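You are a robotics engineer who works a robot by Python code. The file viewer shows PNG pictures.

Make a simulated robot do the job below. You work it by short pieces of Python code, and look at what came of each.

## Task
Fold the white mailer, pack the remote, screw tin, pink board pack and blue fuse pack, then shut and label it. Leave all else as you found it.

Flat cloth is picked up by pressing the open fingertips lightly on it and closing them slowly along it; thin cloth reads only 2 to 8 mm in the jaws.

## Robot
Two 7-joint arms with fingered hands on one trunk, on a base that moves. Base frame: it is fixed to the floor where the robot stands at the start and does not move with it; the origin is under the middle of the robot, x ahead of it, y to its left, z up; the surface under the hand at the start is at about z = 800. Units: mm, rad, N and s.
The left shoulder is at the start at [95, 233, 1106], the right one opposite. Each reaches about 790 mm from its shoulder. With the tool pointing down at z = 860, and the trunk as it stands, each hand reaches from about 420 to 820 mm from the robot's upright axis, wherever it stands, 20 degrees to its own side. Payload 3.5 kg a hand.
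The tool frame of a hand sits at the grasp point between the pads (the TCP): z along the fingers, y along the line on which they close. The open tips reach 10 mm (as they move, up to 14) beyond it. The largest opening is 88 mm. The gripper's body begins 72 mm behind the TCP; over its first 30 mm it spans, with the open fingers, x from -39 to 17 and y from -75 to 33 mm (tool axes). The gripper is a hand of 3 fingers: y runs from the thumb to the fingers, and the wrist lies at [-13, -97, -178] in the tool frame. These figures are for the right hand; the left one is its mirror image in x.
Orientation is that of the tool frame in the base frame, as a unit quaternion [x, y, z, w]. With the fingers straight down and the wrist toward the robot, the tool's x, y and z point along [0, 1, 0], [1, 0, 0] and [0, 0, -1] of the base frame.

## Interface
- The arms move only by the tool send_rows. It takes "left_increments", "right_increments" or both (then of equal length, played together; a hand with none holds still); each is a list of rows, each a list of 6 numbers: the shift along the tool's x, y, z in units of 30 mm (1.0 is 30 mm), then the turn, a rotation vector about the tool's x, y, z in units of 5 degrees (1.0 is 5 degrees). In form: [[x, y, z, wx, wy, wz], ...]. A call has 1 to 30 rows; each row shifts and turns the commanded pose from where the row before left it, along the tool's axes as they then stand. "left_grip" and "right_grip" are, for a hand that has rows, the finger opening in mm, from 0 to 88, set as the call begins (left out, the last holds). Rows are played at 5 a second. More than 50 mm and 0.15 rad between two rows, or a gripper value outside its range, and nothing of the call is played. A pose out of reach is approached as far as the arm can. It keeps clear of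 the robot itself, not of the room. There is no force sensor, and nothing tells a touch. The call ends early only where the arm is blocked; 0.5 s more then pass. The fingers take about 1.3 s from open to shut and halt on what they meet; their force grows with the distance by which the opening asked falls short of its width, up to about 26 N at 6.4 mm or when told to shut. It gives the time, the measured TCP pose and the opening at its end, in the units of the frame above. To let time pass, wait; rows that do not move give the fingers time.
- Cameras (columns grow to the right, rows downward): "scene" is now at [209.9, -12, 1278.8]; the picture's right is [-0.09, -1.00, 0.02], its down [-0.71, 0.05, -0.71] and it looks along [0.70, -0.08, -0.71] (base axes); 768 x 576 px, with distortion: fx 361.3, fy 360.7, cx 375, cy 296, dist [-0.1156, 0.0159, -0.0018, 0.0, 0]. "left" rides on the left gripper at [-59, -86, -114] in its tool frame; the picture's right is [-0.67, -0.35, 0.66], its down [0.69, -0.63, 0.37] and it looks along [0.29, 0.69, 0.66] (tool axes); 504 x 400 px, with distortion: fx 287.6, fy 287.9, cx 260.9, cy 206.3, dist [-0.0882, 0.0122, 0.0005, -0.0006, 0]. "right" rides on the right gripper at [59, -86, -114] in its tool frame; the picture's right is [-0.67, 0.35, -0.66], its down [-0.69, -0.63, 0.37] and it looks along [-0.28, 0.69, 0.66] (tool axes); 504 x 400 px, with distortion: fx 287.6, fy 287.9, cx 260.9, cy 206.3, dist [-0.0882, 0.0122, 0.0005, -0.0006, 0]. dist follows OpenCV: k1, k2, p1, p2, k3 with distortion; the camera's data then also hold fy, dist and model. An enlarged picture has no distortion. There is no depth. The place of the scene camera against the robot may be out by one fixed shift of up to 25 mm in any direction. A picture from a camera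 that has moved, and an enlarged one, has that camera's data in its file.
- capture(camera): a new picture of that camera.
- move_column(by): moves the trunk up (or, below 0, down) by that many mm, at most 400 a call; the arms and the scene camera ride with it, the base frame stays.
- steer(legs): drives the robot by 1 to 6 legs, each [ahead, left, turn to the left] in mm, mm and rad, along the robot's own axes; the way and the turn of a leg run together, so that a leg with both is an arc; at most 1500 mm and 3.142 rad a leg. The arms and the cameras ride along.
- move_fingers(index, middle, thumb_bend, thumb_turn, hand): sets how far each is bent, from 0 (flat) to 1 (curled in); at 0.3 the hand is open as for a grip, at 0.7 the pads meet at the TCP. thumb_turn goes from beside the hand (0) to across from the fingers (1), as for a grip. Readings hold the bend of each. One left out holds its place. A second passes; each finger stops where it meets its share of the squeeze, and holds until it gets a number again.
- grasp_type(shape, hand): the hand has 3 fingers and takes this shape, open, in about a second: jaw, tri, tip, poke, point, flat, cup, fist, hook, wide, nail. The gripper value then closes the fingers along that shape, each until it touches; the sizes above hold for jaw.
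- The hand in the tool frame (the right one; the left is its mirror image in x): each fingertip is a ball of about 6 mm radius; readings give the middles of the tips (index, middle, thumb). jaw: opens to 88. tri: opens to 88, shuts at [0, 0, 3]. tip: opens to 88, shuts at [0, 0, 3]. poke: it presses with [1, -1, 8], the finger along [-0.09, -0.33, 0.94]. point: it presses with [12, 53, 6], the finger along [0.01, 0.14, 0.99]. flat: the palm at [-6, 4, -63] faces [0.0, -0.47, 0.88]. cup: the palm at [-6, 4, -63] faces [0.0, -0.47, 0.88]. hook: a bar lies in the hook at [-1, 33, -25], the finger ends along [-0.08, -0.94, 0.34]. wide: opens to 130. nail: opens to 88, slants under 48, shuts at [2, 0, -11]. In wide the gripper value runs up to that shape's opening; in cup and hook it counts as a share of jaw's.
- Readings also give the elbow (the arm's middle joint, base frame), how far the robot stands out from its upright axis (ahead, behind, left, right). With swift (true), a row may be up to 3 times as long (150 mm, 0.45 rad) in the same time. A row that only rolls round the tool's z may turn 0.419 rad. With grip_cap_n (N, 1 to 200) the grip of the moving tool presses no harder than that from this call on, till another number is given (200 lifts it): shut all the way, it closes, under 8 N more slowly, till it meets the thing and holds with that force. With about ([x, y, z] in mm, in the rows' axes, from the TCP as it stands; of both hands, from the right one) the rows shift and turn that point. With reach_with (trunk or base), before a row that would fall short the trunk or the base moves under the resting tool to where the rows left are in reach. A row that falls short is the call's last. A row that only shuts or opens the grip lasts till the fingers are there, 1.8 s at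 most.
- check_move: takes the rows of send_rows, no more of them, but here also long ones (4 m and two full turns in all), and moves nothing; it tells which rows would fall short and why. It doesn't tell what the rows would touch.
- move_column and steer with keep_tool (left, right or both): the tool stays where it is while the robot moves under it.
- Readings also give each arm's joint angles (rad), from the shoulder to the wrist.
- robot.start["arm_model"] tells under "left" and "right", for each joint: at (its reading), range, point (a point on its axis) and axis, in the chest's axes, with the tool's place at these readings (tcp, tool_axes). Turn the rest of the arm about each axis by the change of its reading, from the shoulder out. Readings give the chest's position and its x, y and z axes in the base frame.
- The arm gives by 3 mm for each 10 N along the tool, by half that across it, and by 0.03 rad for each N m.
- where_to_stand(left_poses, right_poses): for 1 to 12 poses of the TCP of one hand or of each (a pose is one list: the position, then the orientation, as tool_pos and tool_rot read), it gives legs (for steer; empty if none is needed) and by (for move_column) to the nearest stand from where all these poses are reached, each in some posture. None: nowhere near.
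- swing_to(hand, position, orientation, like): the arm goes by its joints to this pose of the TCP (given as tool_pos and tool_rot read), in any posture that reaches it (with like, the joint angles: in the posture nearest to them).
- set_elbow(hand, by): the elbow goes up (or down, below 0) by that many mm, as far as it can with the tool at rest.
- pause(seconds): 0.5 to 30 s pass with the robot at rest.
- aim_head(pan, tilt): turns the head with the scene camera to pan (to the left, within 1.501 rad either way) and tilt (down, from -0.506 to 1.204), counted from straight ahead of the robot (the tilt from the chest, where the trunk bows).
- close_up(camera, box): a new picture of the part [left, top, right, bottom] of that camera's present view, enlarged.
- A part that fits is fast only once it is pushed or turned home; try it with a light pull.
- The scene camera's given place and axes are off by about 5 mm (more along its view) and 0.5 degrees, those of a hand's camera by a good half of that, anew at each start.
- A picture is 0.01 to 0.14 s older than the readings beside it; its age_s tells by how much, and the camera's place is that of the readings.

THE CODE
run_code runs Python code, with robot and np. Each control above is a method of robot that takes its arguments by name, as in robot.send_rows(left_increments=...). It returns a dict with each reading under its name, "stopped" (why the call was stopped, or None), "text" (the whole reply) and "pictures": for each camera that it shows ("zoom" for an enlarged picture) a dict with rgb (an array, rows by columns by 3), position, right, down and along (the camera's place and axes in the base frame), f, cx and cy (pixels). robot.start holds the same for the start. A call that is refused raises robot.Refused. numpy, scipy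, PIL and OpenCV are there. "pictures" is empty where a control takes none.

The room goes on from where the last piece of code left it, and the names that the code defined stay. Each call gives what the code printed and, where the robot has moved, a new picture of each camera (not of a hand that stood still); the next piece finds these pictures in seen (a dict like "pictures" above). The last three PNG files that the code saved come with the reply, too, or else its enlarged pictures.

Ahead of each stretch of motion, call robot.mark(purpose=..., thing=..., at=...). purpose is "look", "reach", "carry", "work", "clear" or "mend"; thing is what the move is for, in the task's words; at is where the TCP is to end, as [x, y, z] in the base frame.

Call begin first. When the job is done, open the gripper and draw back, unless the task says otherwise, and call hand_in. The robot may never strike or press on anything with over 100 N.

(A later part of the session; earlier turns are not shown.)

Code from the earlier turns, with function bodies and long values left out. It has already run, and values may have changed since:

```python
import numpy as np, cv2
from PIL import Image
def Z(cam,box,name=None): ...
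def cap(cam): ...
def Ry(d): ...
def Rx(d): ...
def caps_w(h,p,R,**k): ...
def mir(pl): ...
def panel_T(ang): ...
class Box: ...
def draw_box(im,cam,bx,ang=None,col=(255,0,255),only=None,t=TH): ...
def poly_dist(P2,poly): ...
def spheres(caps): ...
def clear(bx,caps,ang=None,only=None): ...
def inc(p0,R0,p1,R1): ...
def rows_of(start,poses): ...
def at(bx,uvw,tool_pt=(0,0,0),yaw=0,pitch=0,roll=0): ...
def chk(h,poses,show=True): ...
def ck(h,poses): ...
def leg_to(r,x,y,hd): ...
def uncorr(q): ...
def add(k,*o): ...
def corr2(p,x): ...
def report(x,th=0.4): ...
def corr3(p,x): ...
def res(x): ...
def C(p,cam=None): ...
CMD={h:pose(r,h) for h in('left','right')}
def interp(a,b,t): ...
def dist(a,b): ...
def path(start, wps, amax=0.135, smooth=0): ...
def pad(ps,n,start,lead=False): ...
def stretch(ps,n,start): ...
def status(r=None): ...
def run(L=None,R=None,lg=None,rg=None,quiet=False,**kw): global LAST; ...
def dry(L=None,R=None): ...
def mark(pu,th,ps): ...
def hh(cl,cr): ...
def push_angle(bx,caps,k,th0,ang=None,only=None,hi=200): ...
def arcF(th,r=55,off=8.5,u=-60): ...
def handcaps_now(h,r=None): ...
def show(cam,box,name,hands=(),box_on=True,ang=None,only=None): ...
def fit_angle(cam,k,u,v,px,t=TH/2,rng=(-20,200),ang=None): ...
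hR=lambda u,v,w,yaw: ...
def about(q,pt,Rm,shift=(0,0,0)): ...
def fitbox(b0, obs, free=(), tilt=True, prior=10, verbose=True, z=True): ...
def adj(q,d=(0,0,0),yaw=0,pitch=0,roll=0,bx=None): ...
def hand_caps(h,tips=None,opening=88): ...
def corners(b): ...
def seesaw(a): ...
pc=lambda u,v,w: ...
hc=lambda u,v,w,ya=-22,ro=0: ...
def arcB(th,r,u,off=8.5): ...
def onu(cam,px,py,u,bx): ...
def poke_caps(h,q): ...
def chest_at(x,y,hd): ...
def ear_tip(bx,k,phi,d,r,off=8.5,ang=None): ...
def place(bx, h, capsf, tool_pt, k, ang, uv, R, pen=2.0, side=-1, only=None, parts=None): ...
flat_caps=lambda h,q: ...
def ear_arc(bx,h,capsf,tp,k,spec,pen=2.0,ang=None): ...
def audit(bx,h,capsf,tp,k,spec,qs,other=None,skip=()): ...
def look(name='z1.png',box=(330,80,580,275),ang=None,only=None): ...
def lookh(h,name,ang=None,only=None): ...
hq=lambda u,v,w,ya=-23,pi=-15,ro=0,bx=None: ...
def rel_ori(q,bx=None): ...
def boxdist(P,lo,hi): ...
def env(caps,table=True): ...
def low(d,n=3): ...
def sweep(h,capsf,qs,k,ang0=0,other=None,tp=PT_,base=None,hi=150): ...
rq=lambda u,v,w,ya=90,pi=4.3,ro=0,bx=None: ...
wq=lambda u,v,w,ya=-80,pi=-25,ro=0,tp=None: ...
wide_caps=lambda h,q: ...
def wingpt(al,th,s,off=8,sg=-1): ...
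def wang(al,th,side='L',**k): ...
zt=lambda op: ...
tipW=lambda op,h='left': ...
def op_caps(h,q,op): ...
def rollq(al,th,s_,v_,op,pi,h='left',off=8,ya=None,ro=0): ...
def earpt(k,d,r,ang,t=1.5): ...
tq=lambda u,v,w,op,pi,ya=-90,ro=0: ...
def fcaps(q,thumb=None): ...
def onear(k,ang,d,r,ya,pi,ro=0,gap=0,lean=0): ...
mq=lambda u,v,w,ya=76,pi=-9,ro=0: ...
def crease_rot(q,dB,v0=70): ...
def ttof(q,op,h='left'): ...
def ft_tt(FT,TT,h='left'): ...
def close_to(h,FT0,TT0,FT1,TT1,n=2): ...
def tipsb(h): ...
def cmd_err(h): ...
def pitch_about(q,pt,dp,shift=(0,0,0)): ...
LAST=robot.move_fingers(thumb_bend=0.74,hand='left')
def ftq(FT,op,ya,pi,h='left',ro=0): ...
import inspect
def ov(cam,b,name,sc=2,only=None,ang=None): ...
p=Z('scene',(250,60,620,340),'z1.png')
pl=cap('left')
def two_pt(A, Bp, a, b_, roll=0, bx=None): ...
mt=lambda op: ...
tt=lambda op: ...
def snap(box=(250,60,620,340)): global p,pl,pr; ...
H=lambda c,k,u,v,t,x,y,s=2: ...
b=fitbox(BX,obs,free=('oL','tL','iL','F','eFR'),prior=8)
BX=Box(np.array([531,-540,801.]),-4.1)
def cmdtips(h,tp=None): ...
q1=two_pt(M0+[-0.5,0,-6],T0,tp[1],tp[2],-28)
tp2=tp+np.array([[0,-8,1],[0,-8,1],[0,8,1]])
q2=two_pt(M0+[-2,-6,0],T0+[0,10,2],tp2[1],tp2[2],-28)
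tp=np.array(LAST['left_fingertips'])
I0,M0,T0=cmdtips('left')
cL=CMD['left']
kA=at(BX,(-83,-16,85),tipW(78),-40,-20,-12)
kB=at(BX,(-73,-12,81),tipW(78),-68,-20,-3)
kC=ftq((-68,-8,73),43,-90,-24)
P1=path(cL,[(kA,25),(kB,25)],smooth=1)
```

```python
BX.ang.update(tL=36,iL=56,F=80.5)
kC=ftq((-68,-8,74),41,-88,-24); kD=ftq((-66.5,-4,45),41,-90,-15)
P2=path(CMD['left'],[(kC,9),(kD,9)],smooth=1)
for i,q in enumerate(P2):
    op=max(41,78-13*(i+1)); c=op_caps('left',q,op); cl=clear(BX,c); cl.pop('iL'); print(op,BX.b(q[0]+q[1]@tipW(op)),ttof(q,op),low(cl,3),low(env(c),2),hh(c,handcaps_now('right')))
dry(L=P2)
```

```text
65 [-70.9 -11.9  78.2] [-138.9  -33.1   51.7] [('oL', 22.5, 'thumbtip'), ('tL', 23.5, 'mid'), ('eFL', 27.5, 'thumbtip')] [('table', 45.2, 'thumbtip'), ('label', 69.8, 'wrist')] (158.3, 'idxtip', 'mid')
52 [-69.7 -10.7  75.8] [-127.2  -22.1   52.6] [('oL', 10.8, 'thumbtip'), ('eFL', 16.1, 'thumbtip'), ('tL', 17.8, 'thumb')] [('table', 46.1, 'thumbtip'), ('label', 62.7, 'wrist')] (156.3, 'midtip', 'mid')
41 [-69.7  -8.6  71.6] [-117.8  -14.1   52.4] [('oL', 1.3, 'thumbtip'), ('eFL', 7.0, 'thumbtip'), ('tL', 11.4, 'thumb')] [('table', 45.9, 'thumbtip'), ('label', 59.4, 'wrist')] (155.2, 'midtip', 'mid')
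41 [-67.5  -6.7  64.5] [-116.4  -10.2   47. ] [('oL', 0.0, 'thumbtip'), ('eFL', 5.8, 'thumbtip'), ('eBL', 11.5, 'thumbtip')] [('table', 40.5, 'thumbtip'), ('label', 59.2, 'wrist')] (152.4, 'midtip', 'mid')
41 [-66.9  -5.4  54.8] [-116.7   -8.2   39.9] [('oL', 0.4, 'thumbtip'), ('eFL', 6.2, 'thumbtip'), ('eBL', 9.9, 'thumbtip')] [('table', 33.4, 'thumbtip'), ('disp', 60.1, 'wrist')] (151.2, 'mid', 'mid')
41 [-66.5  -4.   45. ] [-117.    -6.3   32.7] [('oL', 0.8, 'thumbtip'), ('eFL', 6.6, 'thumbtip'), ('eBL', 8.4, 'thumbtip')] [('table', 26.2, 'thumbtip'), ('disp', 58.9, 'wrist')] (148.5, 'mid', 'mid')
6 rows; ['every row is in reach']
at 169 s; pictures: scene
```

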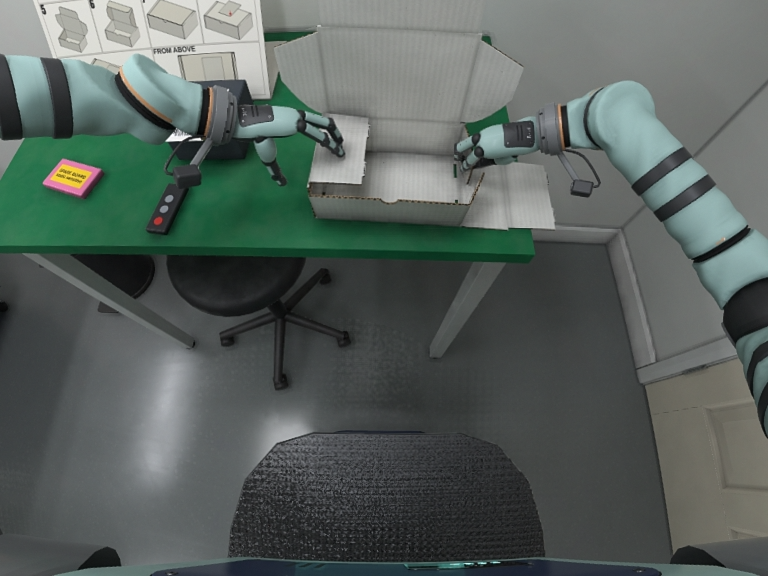

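```python
mark('work','white mailer: roll left inner wall',kD)
run(L=P2,lg=41)
print(tipsb('left'))
BX.ang.update(tL=58,iL=82)
snap()
```

```text
left uvw [-93.3  -5.8  43.7] err [-0.2  0.5 -0.2] rot(deg) [ 0.1  0.1 -0.3] open 37.9 [0.53, 0.52, 0.54, 1.0] tips [[-5.0, 24.7, 3.7], [9.3, 25.6, 2.5], [0.2, -22.1, 1.5]]
right uvw [110.6  24.8  30.1] err [1.7 1.2 3.9] rot(deg) [ 0.6 -0.5 -0.7] open 0.1 [0.71, 0.71, 0.67, 1.0] tips [[5.1, 0.7, 2.9], [-9.5, 3.0, 3.2], [0.6, -8.5, 1.9]]
t 170.9 stopped None chest [3.1, -524.1, 1093.0]
[[ -68.5  -10.9   46.5]
 [ -67.9    3.4   47.9]
 [-114.3   -5.5   36.6]]
at 171 s; pictures: scene, left, z1.png, z2.png, z3.png
```

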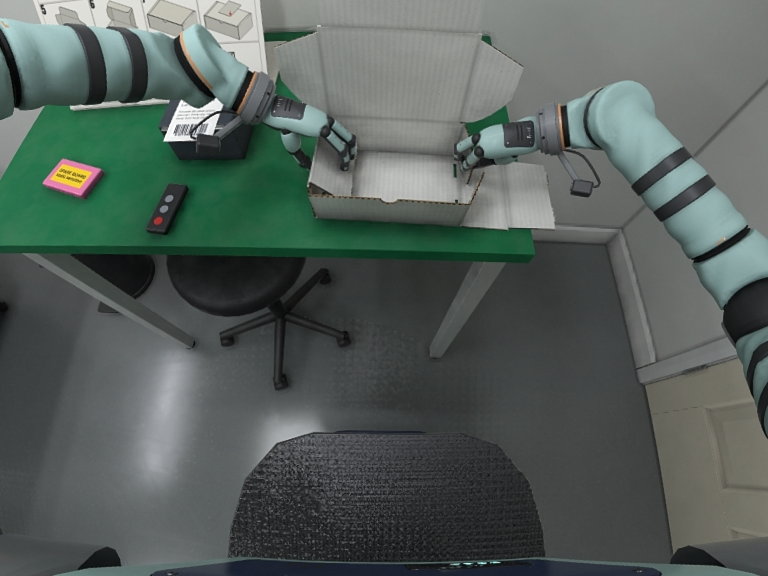

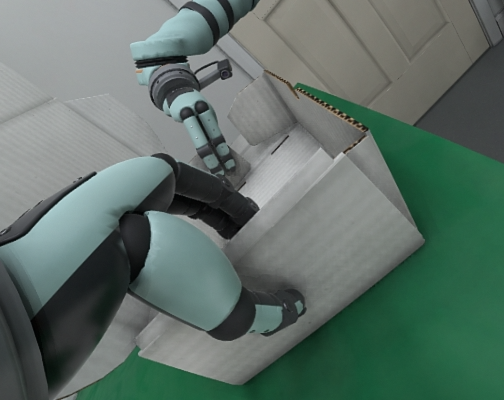

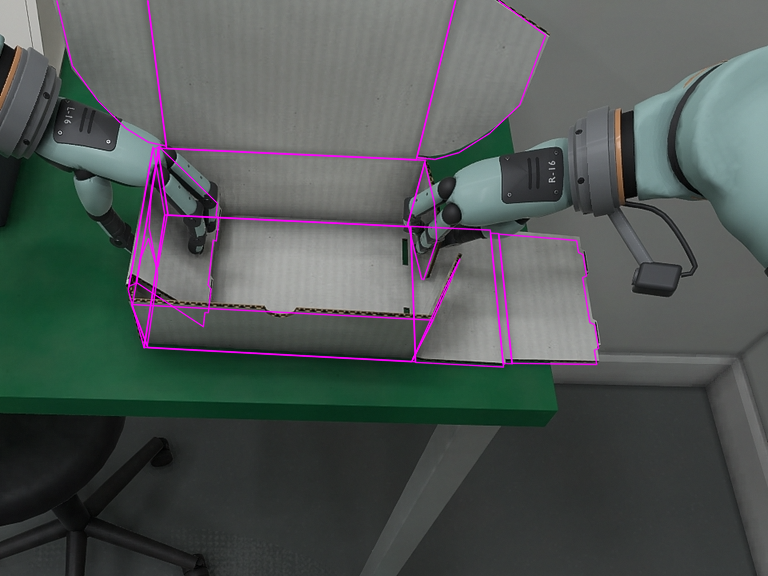

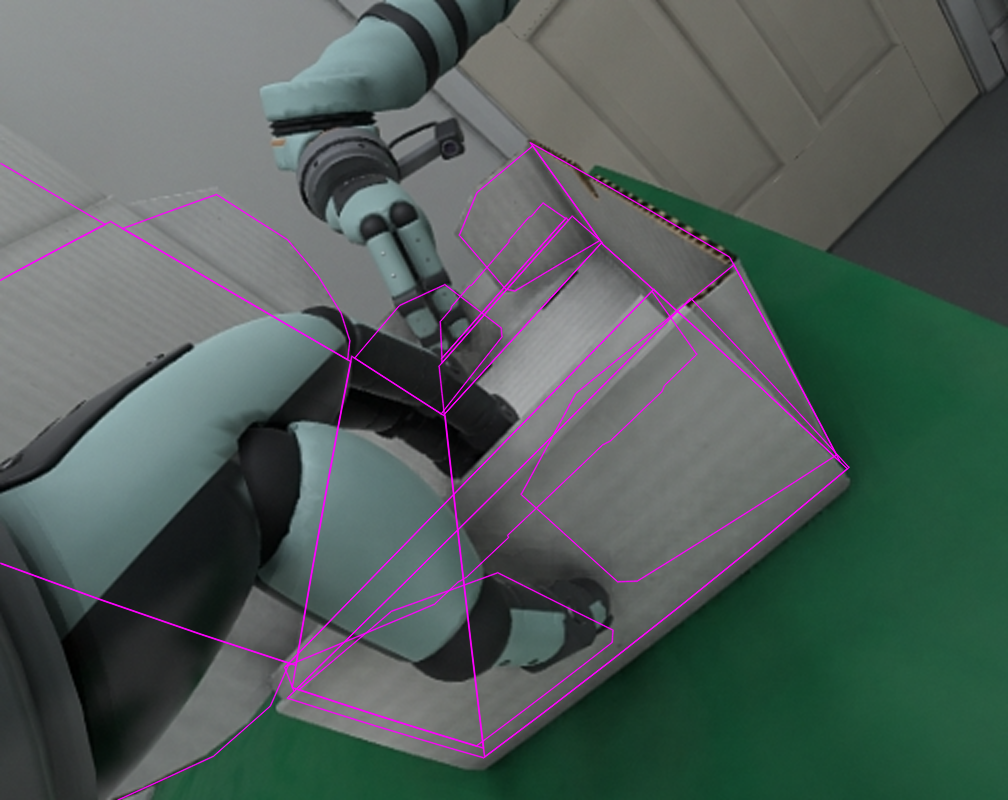

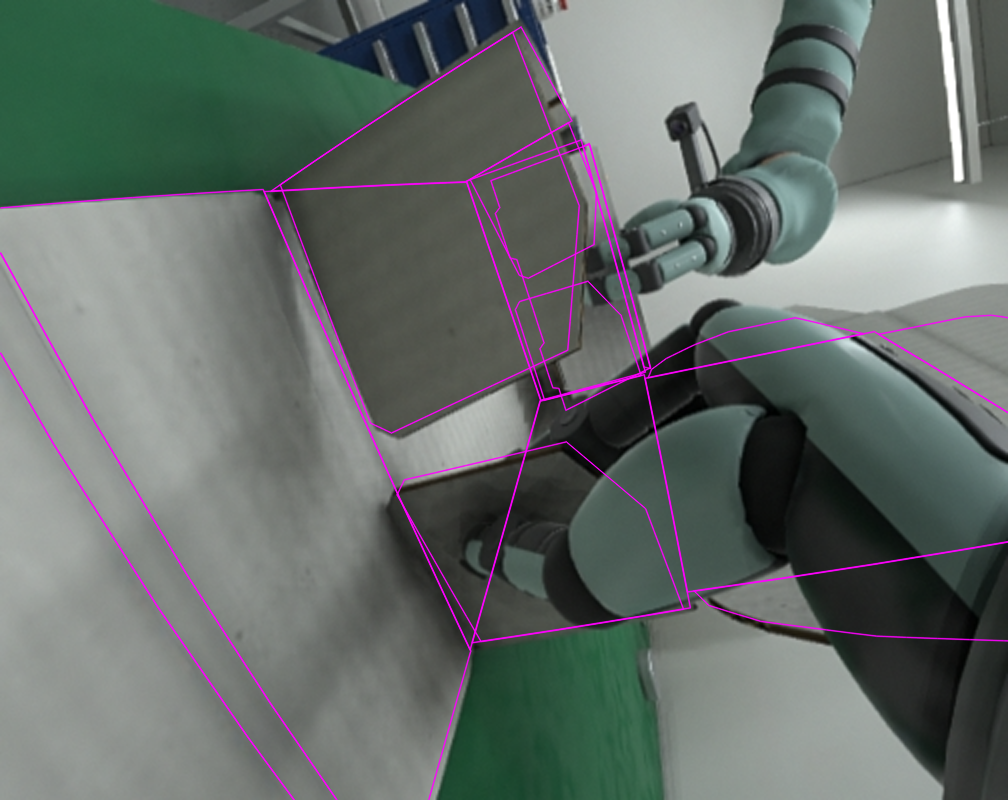

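```python
kE=at(BX,(-105,-4,37),(0,0,0),-90,-15)
mark('work','white mailer: press left inner wall home',kE)
run(L=path(CMD['left'],[(kE,4)])+[kE],lg=0)
print(tipsb('left'))
BX.ang.update(tL=88,iL=90)
p=Z('scene',(290,110,410,230),'z1.png'); pl=cap('left'); Image.fromarray(pl['rgb']).resize((1008,800),Image.LANCZOS).save('z2.png'); zr=Z('right',(220,50,380,220),'z3.png')
```

```text
left uvw [-100.2   -3.6   40.1] err [4.8 0.4 3.1] rot(deg) [ 0.  -0.3 -0.4] open 36.1 [0.51, 0.51, 0.57, 1.0] tips [[-5.3, 25.6, 3.3], [8.4, 26.7, 3.4], [0.0, -19.3, 2.2]]
right uvw [111.8  23.7  29.8] err [2.9 0.1 3.6] rot(deg) [ 0.6 -0.3 -0.5] open 0.1 [0.71, 0.71, 0.67, 1.0] tips [[5.1, 0.7, 2.9], [-9.3, 3.3, 2.8], [0.0, -7.5, 2.0]]
t 172.3 stopped None chest [2.3, -524.7, 1092.5]
[[ -74.7   -9.1   43.7]
 [ -73.5    4.6   43.9]
 [-118.2   -3.4   32.9]]
at 172 s; pictures: scene, left, z1.png, z2.png, z3.png
```

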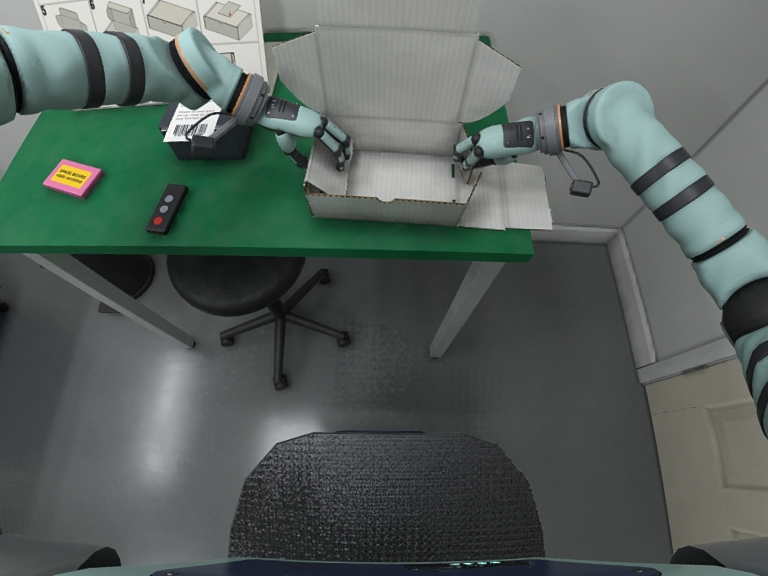

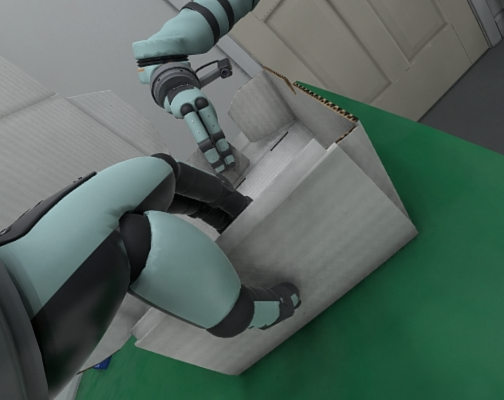

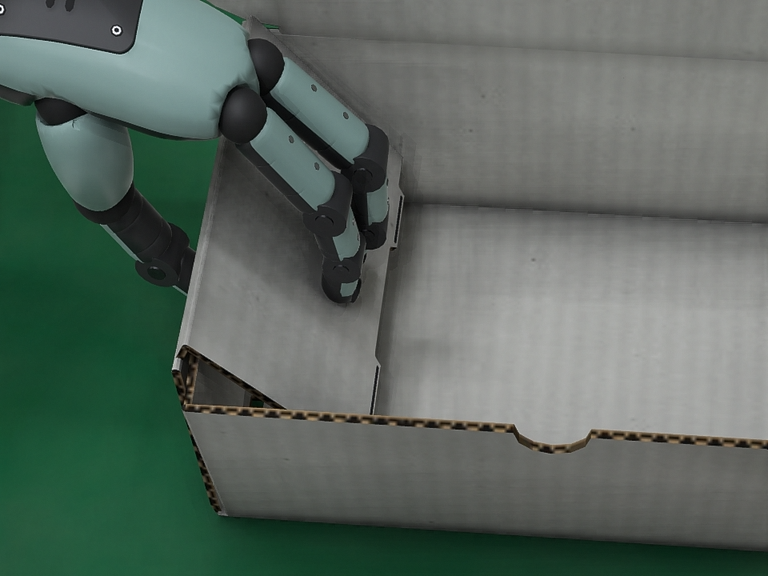

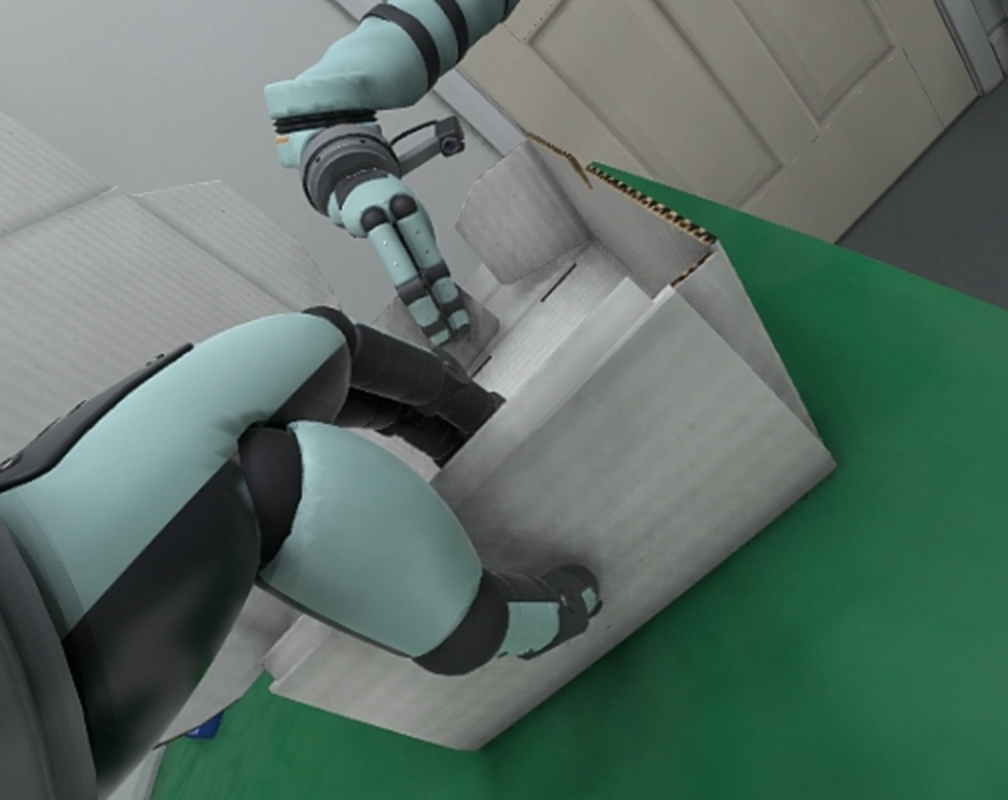

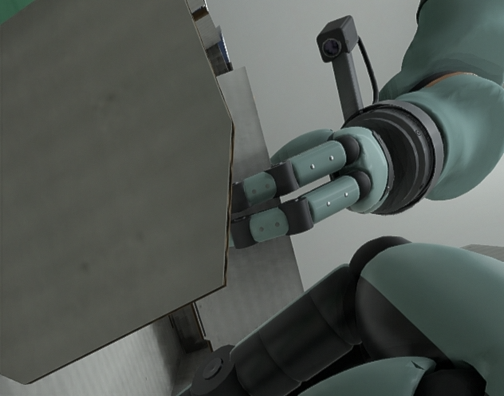

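```python
r=robot.capture(camera='left'); print({k:v for k,v in r.items() if k not in('pictures','text')})
z=Z('scene',(296,160,356,215),'z1.png')
z=Z('left',(290,105,385,180),'z2.png')
z=Z('scene',(305,122,375,175),'z3.png')
```

```text
{'stopped': None, 'taken': ''}
at 172 s; pictures: z1.png, z2.png, z3.png
```

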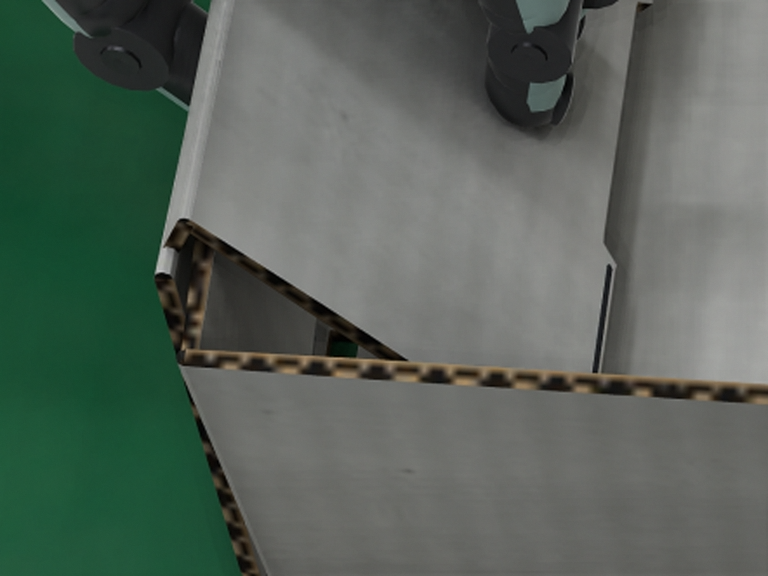

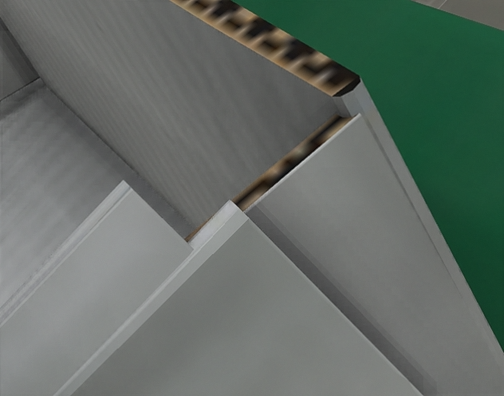

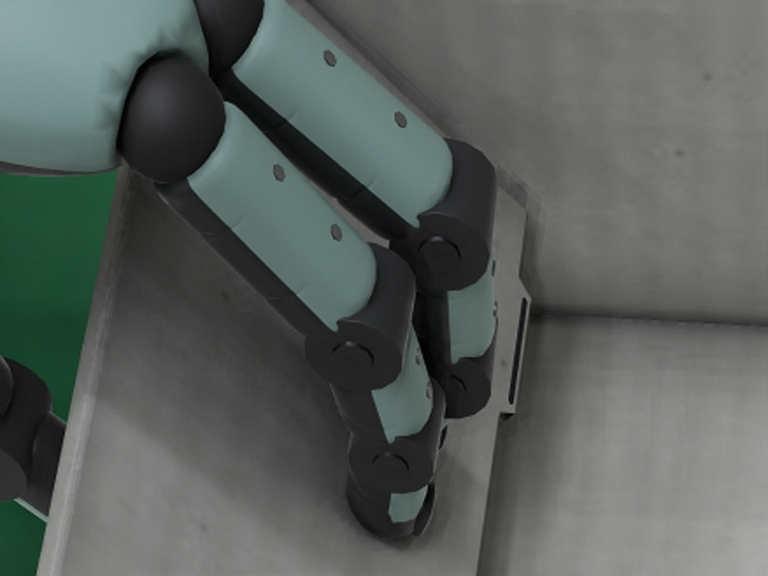

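```python
z1=Z('scene',(296,160,356,215)); z3=Z('scene',(305,122,375,175)); z0=Z('scene',(290,110,410,230)); z2=Z('left',(290,105,385,180))
obs=[(z1,'oL',-177,-70.5,1.5,162,272),(z1,'iL',-184,-66.5,1.5,183,223),(z1,'iL',-250.5,-23,0,604,244),(z1,'iL',-254,-25,0,615,264),(z1,'F',-105,-138,1.5,181,358),
(z3,'iL',-250.5,63.5,0,526,205),(z3,'iL',-254,48,0,532,299),(z3,'iL',-254,25,0,513,413),(z0,'F',-105,-70,0,220,515),
(z2,'oL',-177,-70.5,0,245,214),(z2,'iL',-184,-66.5,0,128,186),(z2,'F',-105,-138,1.5,345,92),
(pl,'oL',-177,70.5,0,135.5,345),(pl,'oL',-108,70.5,0,239,375),(pl,'oL',-108,-70.5,0,417,232)]
BX.ang.update(tL=35,iL=105)
b=fitbox(BX,obs,free=('oL','tL','iL','F'),prior=30)
ov(z1,b,'z1.png',1,only=['oL','tL','iL','eFL','F']); ov(z2,b,'z2.png',2,only=['oL','tL','iL','eFL','F']); ov(z0,b,'z3.png',1)
```

```text
o [ 534.8 -535.4  799.5] rel [-4.8  3.5 -1.5] hd -5.1 tilt [-0.2  0.9  0. ] {'F': 79.5, 'eBR': 80.8, 'B': 89.5, 'lid': -2.8, 'dR': 22.0, 'eBL': 89.0, 'eFR': 68.2, 'oR': 0.0, 'eFL': 92.0, 'oL': 88.6, 'tL': 34.7, 'iL': 103.0}
res [1.5 0.6 0.9 0.3 1.1 0.9 0.1 0.4 1.6 1.5 2.3 1.  0.4 2.9 0.2]
at 172 s; pictures: z1.png, z2.png, z3.png
```

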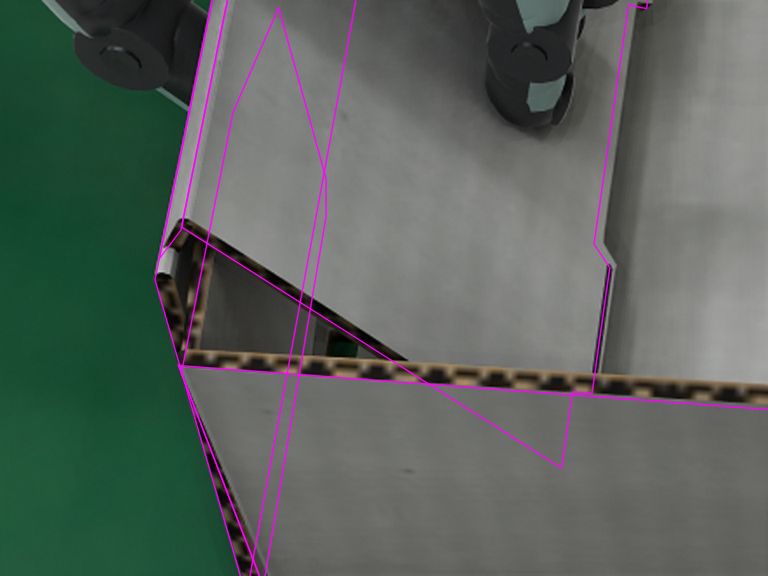

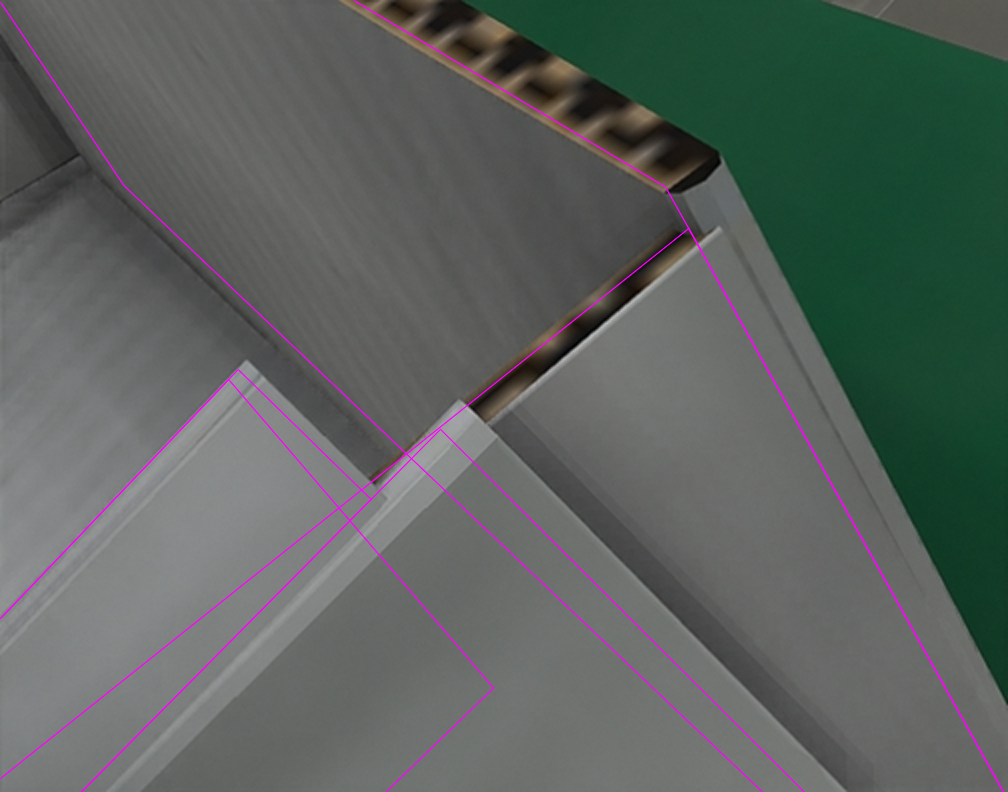

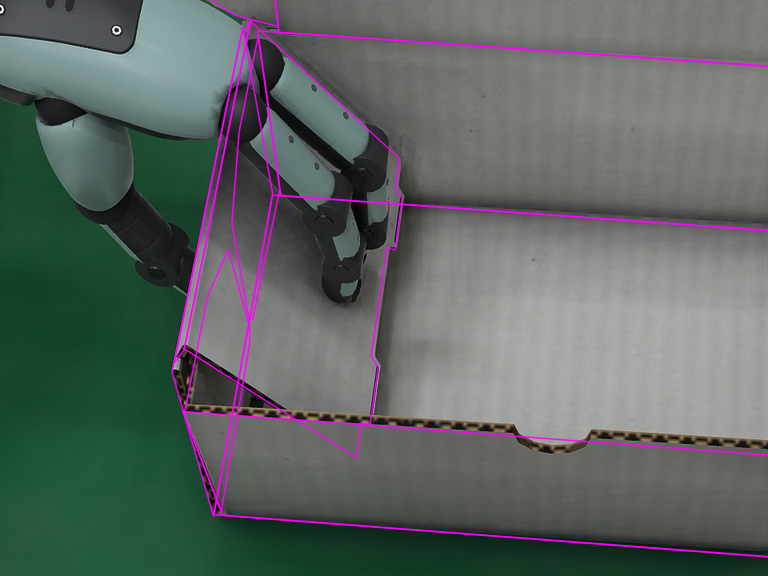

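```python
BX=Box(np.array([534.5,-535.5,801.]),-4.9); BX.ang=dict(b.ang)
print(tipsb('left'),cmdtips('left'))
OP=46
fm=lambda op,h='left':np.array([2.2 if h=='left' else -2.2,op/2+5.6,zt(op)-1.0]); tm=lambda op:np.array([0,-op/2-5.6,zt(op)-2.8])
def span(FT,tu,tw,op=OP,h='left',roll=0):
    L=np.linalg.norm(fm(op,h)-tm(op)); dv=np.sqrt(max(L**2-(FT[0]-tu)**2-(FT[2]-tw)**2,0)); return two_pt(FT,(tu,FT[1]-dv,tw),fm(op,h),tm(op),roll)
def tps(op,h='left'):
    T=np.array([fm(op)+[-7,0,0],fm(op)+[7,0,0],tm(op)]); return T if h=='left' else T*[-1,1,1]
S=[span((-66,-4,56),-116,38),span((-72,-8,68),-116,46),span((-85,-14,79),-116,56),span((-95.5,-18,81),-116,59),span((-96.5,-33,81),-116,60),span((-97,-40,81),-109,60),span((-97,-40,81),-96,60)]
for q in S:
    c=caps_w('left',*q,tips=tps(OP)); print(rel_ori(q).round(0),[BX.b(q[0]+q[1]@t) for t in tps(OP)],low(clear(BX,c,{**BX.ang,'iL':60},only=['F','oL','tL','eFL','B','lid','dL']),3),low(env(c),2))
P3=path(CMD['left'],[(q,12) for q in S],smooth=1); dry(L=P3)
for q in P3:
    c=caps_w('left',*q,tips=tps(OP)); print(BX.b(q[0]+q[1]@fm(OP)),BX.b(q[0]+q[1]@tm(OP)),low(clear(BX,c,only=['F','oL','eFL']),2))
```

```text
[[ -69.8  -13.2   43.7]
 [ -68.8    0.5   43.9]
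 [-113.4   -8.2   32.9]] [[ -74.5  -13.5   40.4]
 [ -73.6    0.2   40.6]
 [-118.2   -8.8   29.9]]
[-69. -20.   1.] [array([-63.5, -10.5,  55.9]), array([-68.5,   2.5,  56.1]), array([-116. ,  -25.4,   38. ])] [('oL', -0.9, 'thumbtip'), ('eFL', 4.8, 'thumbtip'), ('tL', 13.3, 'thumb')] [('table', 31.5, 'thumbtip'), ('label', 64.3, 'wrist')]
[-59. -24.   1.] [array([-68.3, -14. ,  67.9]), array([-75.7,  -2. ,  68.1]), array([-116. ,  -37.3,   46. ])] [('oL', -1.1, 'thumbtip'), ('eFL', 4.4, 'thumbtip'), ('tL', 11.8, 'thumb')] [('table', 39.5, 'thumbtip'), ('label', 82.3, 'wrist')]
[-39. -25.   1.] [array([-79.5, -18.3,  78.9]), array([-90.5,  -9.7,  79.1]), array([-116. ,  -56.3,   56. ])] [('oL', -1.3, 'thumbtip'), ('eFL', 3.8, 'thumbtip'), ('tL', 5.2, 'thumb')] [('table', 49.5, 'thumbtip'), ('label', 124.2, 'wrist')]
[-25. -24.   1.] [array([-89.1, -20.9,  80.9]), array([-101.9,  -15.1,   81.1]), array([-116. ,  -66.7,   59. ])] [('oL', -1.4, 'thumbtip'), ('tL', -0.3, 'midtip'), ('eFL', 3.5, 'thumbtip')] [('table', 52.5, 'thumbtip'), ('disp', 131.4, 'mid')]
[-24. -23.   1.] [array([-90.1, -35.8,  80.9]), array([-102.9,  -30.2,   81.1]), array([-116. ,  -82.6,   60. ])] [('tL', -0.9, 'midtip'), ('eFL', 3.2, 'thumbtip'), ('F', 4.5, 'thumbtip')] [('table', 53.5, 'thumbtip'), ('disp', 136.6, 'mid')]
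[-15. -23.   1.] [array([-90.2, -41.8,  80.9]), array([-103.8,  -38.2,   81.1]), array([-109. ,  -91.9,   60. ])] [('tL', -1.4, 'midtip'), ('F', 3.7, 'thumbtip'), ('eFL', 4.2, 'midtip')] [('table', 53.5, 'thumbtip'), ('disp', 139.8, 'mid')]
[ -1. -23.   1.] [array([-90. , -40.1,  80.9]), array([-104. ,  -39.9,   81.1]), array([-96. , -93.3,  60. ])] [('tL', -1.5, 'midtip'), ('eFL', 3.7, 'midtip'), ('F', 4.2, 'thumbtip')] [('table', 53.5, 'thumbtip'), ('disp', 140.6, 'midtip')]
13 rows; ['every row is in reach']
[-68.9  -5.1  45.5] [-123.4  -15.    30.7] [('oL', 6.7, 'thumbtip'), ('eFL', 12.4, 'thumbtip')]
[-67.4  -4.6  51.6] [-119.6  -21.1   34.9] [('oL', 2.8, 'thumbtip'), ('eFL', 8.5, 'thumbtip')]
[-67.8  -5.2  58.3] [-117.   -27.8   39.5] [('oL', 0.1, 'thumbtip'), ('eFL', 5.7, 'thumbtip')]
[-70.9  -7.1  65.2] [-116.2  -35.2   44.3] [('oL', -0.8, 'thumbtip'), ('eFL', 4.6, 'thumbtip')]
[-75.4  -9.3  70.8] [-116.3  -42.7   48.7] [('oL', -0.9, 'thumbtip'), ('eFL', 4.5, 'thumbtip')]
[-80.2 -11.6  75.1] [-116.3  -49.9   52.5] [('oL', -1.0, 'thumbtip'), ('eFL', 4.3, 'thumbtip')]
[-85.5 -13.9  78.4] [-116.2  -56.6   55.6] [('oL', -1.1, 'thumbtip'), ('eFL', 4.0, 'thumbtip')]
[-90.9 -16.9  80.1] [-116.1  -63.2   57.7] [('oL', -1.2, 'thumbtip'), ('eFL', 3.7, 'thumbtip')]
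[-94.8 -22.9  80.8] [-116.   -71.4   59.1] [('oL', -1.2, 'thumbtip'), ('eFL', 3.3, 'thumbtip')]
[-96.4 -31.5  81. ] [-114.5  -81.5   59.8] [('eFL', 1.5, 'thumbtip'), ('F', 3.0, 'thumbtip')]
[-96.8 -37.6  81. ] [-109.7  -89.3   60. ] [('F', 1.8, 'thumbtip'), ('eFL', 2.5, 'thumbtip')]
[-97.  -39.6  81. ] [-103.   -92.5   60. ] [('F', 3.5, 'thumbtip'), ('eFL', 4.1, 'midtip')]
[-97. -40.  81.] [-96.  -93.3  60. ] [('eFL', 3.7, 'midtip'), ('F', 4.2, 'thumbtip')]
at 172 s; pictures: scene
```

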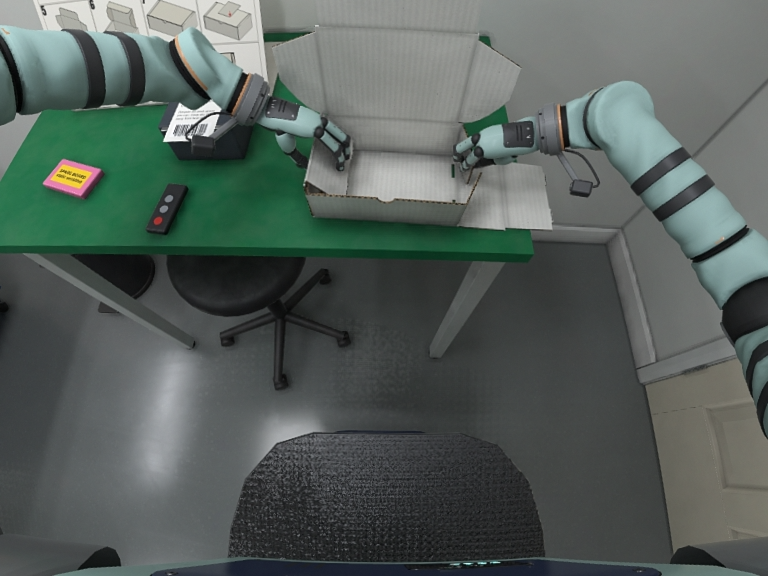

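```python
S=[span((-65,-5,56),-116,38),span((-72,-8,73),-116,51),span((-85,-12,86),-116,62),span((-96,-15,85),-115.5,62),span((-96.5,-15,81),-115.5,59)]
P3=path(CMD['left'],[(S[0],12),(S[1],14),(S[2],14),(S[3],10),(S[4],5)],smooth=0)
for q in P3:
    c=caps_w('left',*q,tips=tps(OP)); print(BX.b(q[0]+q[1]@fm(OP)),BX.b(q[0]+q[1]@tm(OP)),low(clear(BX,c,only=['F','oL','tL']),2))
mark('mend','white mailer: front ear wedges the left fold',P3[-1])
run(L=P3,lg=OP)
print(tipsb('left'))
BX.ang.update(tL=33,iL=60)
snap()
```

```text
[-68.4  -5.5  46.1] [-122.9  -15.    31.1] [('oL', 6.2, 'thumbtip'), ('tL', 18.8, 'thenar')]
[-66.1  -5.1  52.7] [-118.4  -20.9   35.7] [('oL', 1.6, 'thumbtip'), ('tL', 16.2, 'thumb')]
[-66.6  -5.7  60.3] [-116.1  -27.3   41.3] [('oL', -0.8, 'thumbtip'), ('tL', 13.1, 'thumb')]
[-70.2  -7.2  69. ] [-116.1  -34.2   47.9] [('oL', -1.0, 'thumbtip'), ('tL', 11.5, 'thumb')]
[-74.4  -8.6  75.6] [-116.2  -40.7   53.2] [('oL', -1.1, 'thumbtip'), ('tL', 8.2, 'thumb')]
[-79.   -9.9  80.3] [-116.3  -46.8   57.2] [('oL', -1.1, 'thumbtip'), ('tL', 5.5, 'thumb')]
[-84.  -11.6  85. ] [-116.1  -52.6   61.2] [('oL', -1.4, 'thumbtip'), ('tL', 2.6, 'thumb')]
[-89.2 -13.   85.6] [-115.9  -57.8   62. ] [('oL', -1.5, 'thumbtip'), ('tL', 1.5, 'thumb')]
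[-94.6 -14.5  85.1] [-115.6  -62.5   62. ] [('oL', -1.8, 'thumbtip'), ('tL', 0.7, 'thumb')]
[-96.5 -15.   81. ] [-115.5  -64.3   59. ] [('oL', -1.9, 'thumbtip'), ('tL', -0.9, 'midtip')]
left uvw [-105.4  -40.3   73.2] err [ 0.1  1.4 -0.5] rot(deg) [ 0.1  0.1 -0.1] open 41.8 [0.49, 0.49, 0.53, 1.0] tips [[-5.0, 29.2, 2.7], [8.4, 29.7, 2.9], [0.2, -23.1, 2.6]]
right uvw [114.7  22.6  28.1] err [1.4 0.6 1.9] rot(deg) [ 0.4 -0.4 -0.4] open 0.1 [0.71, 0.71, 0.67, 1.0] tips [[5.1, 0.7, 2.9], [-9.0, 3.8, 3.6], [0.0, -7.5, 2.0]]
t 174.8 stopped None chest [3.6, -524.0, 1092.5]
[[ -89.8  -16.8   82.7]
 [-101.9  -11.1   83. ]
 [-113.7  -58.4   61.3]]
at 175 s; pictures: scene, left, z1.png, z2.png, z3.png
```

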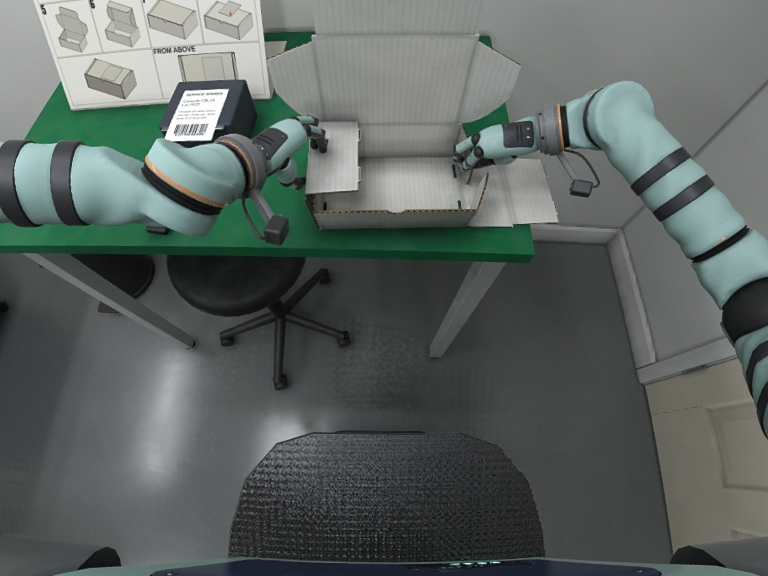

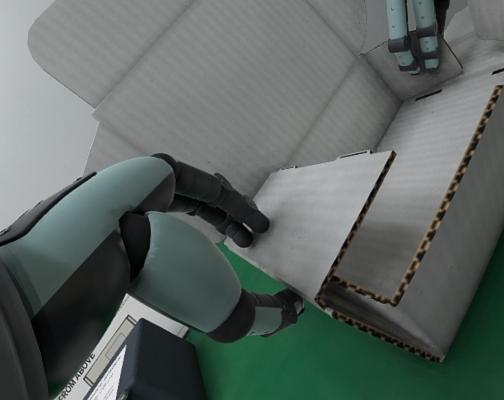

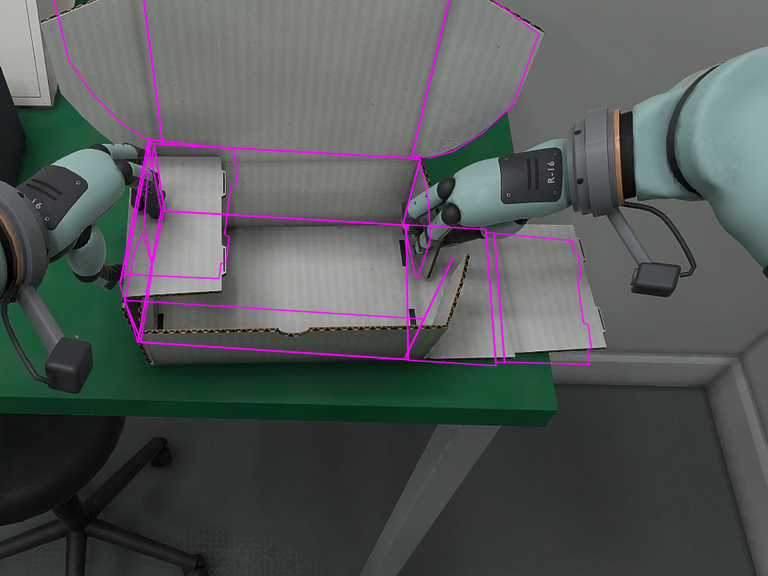

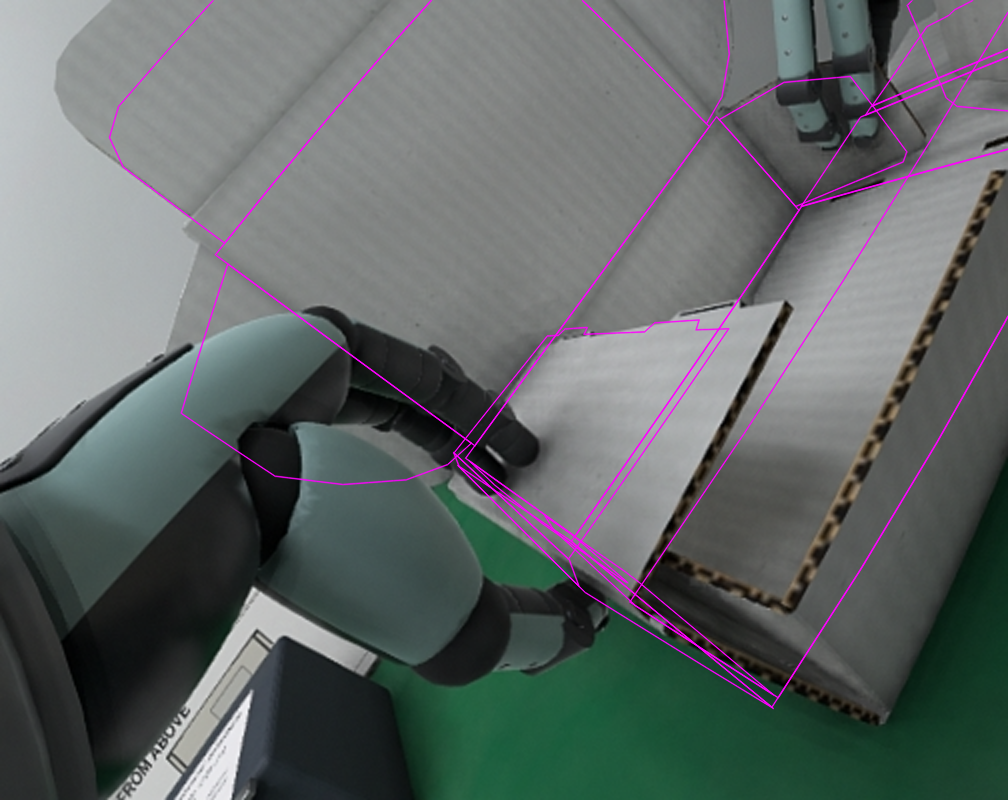

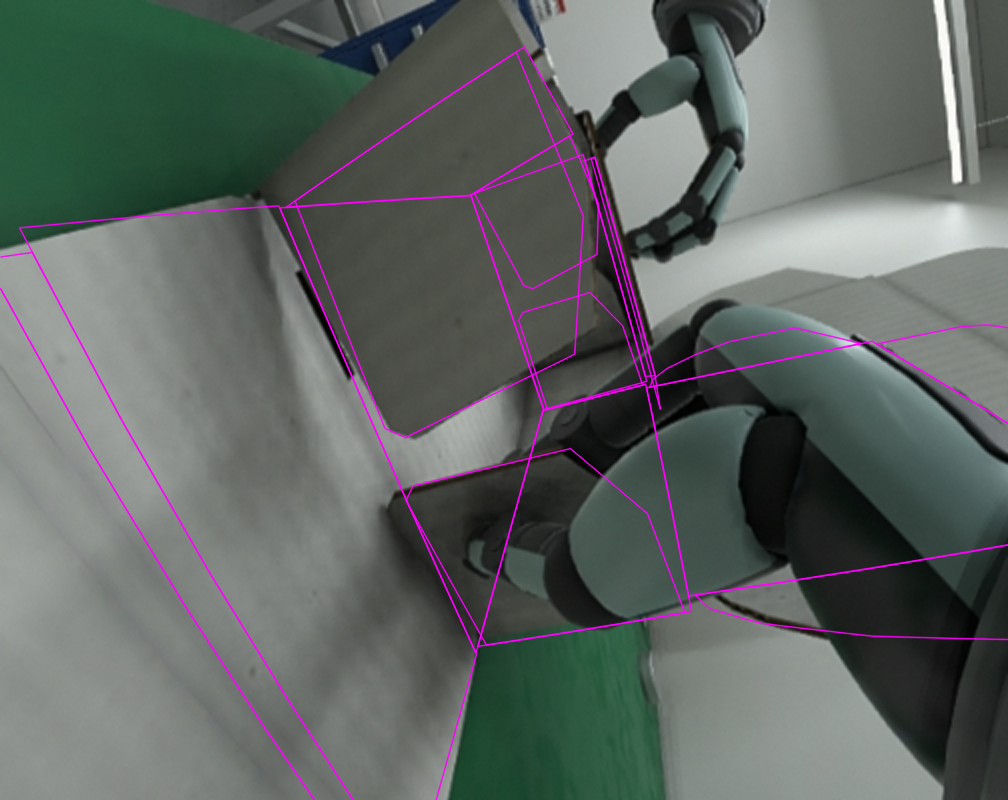

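```python
for nm,c,sc in(('z1.png',p,2),('z2.png',pl,2)):
    Image.fromarray(cv2.resize(c['rgb'],None,fx=sc,fy=sc,interpolation=cv2.INTER_CUBIC)).save(nm)
z1=Z('scene',(290,170,350,235),'z3.png')
```

```text
at 175 s; pictures: z1.png, z2.png, z3.png
```

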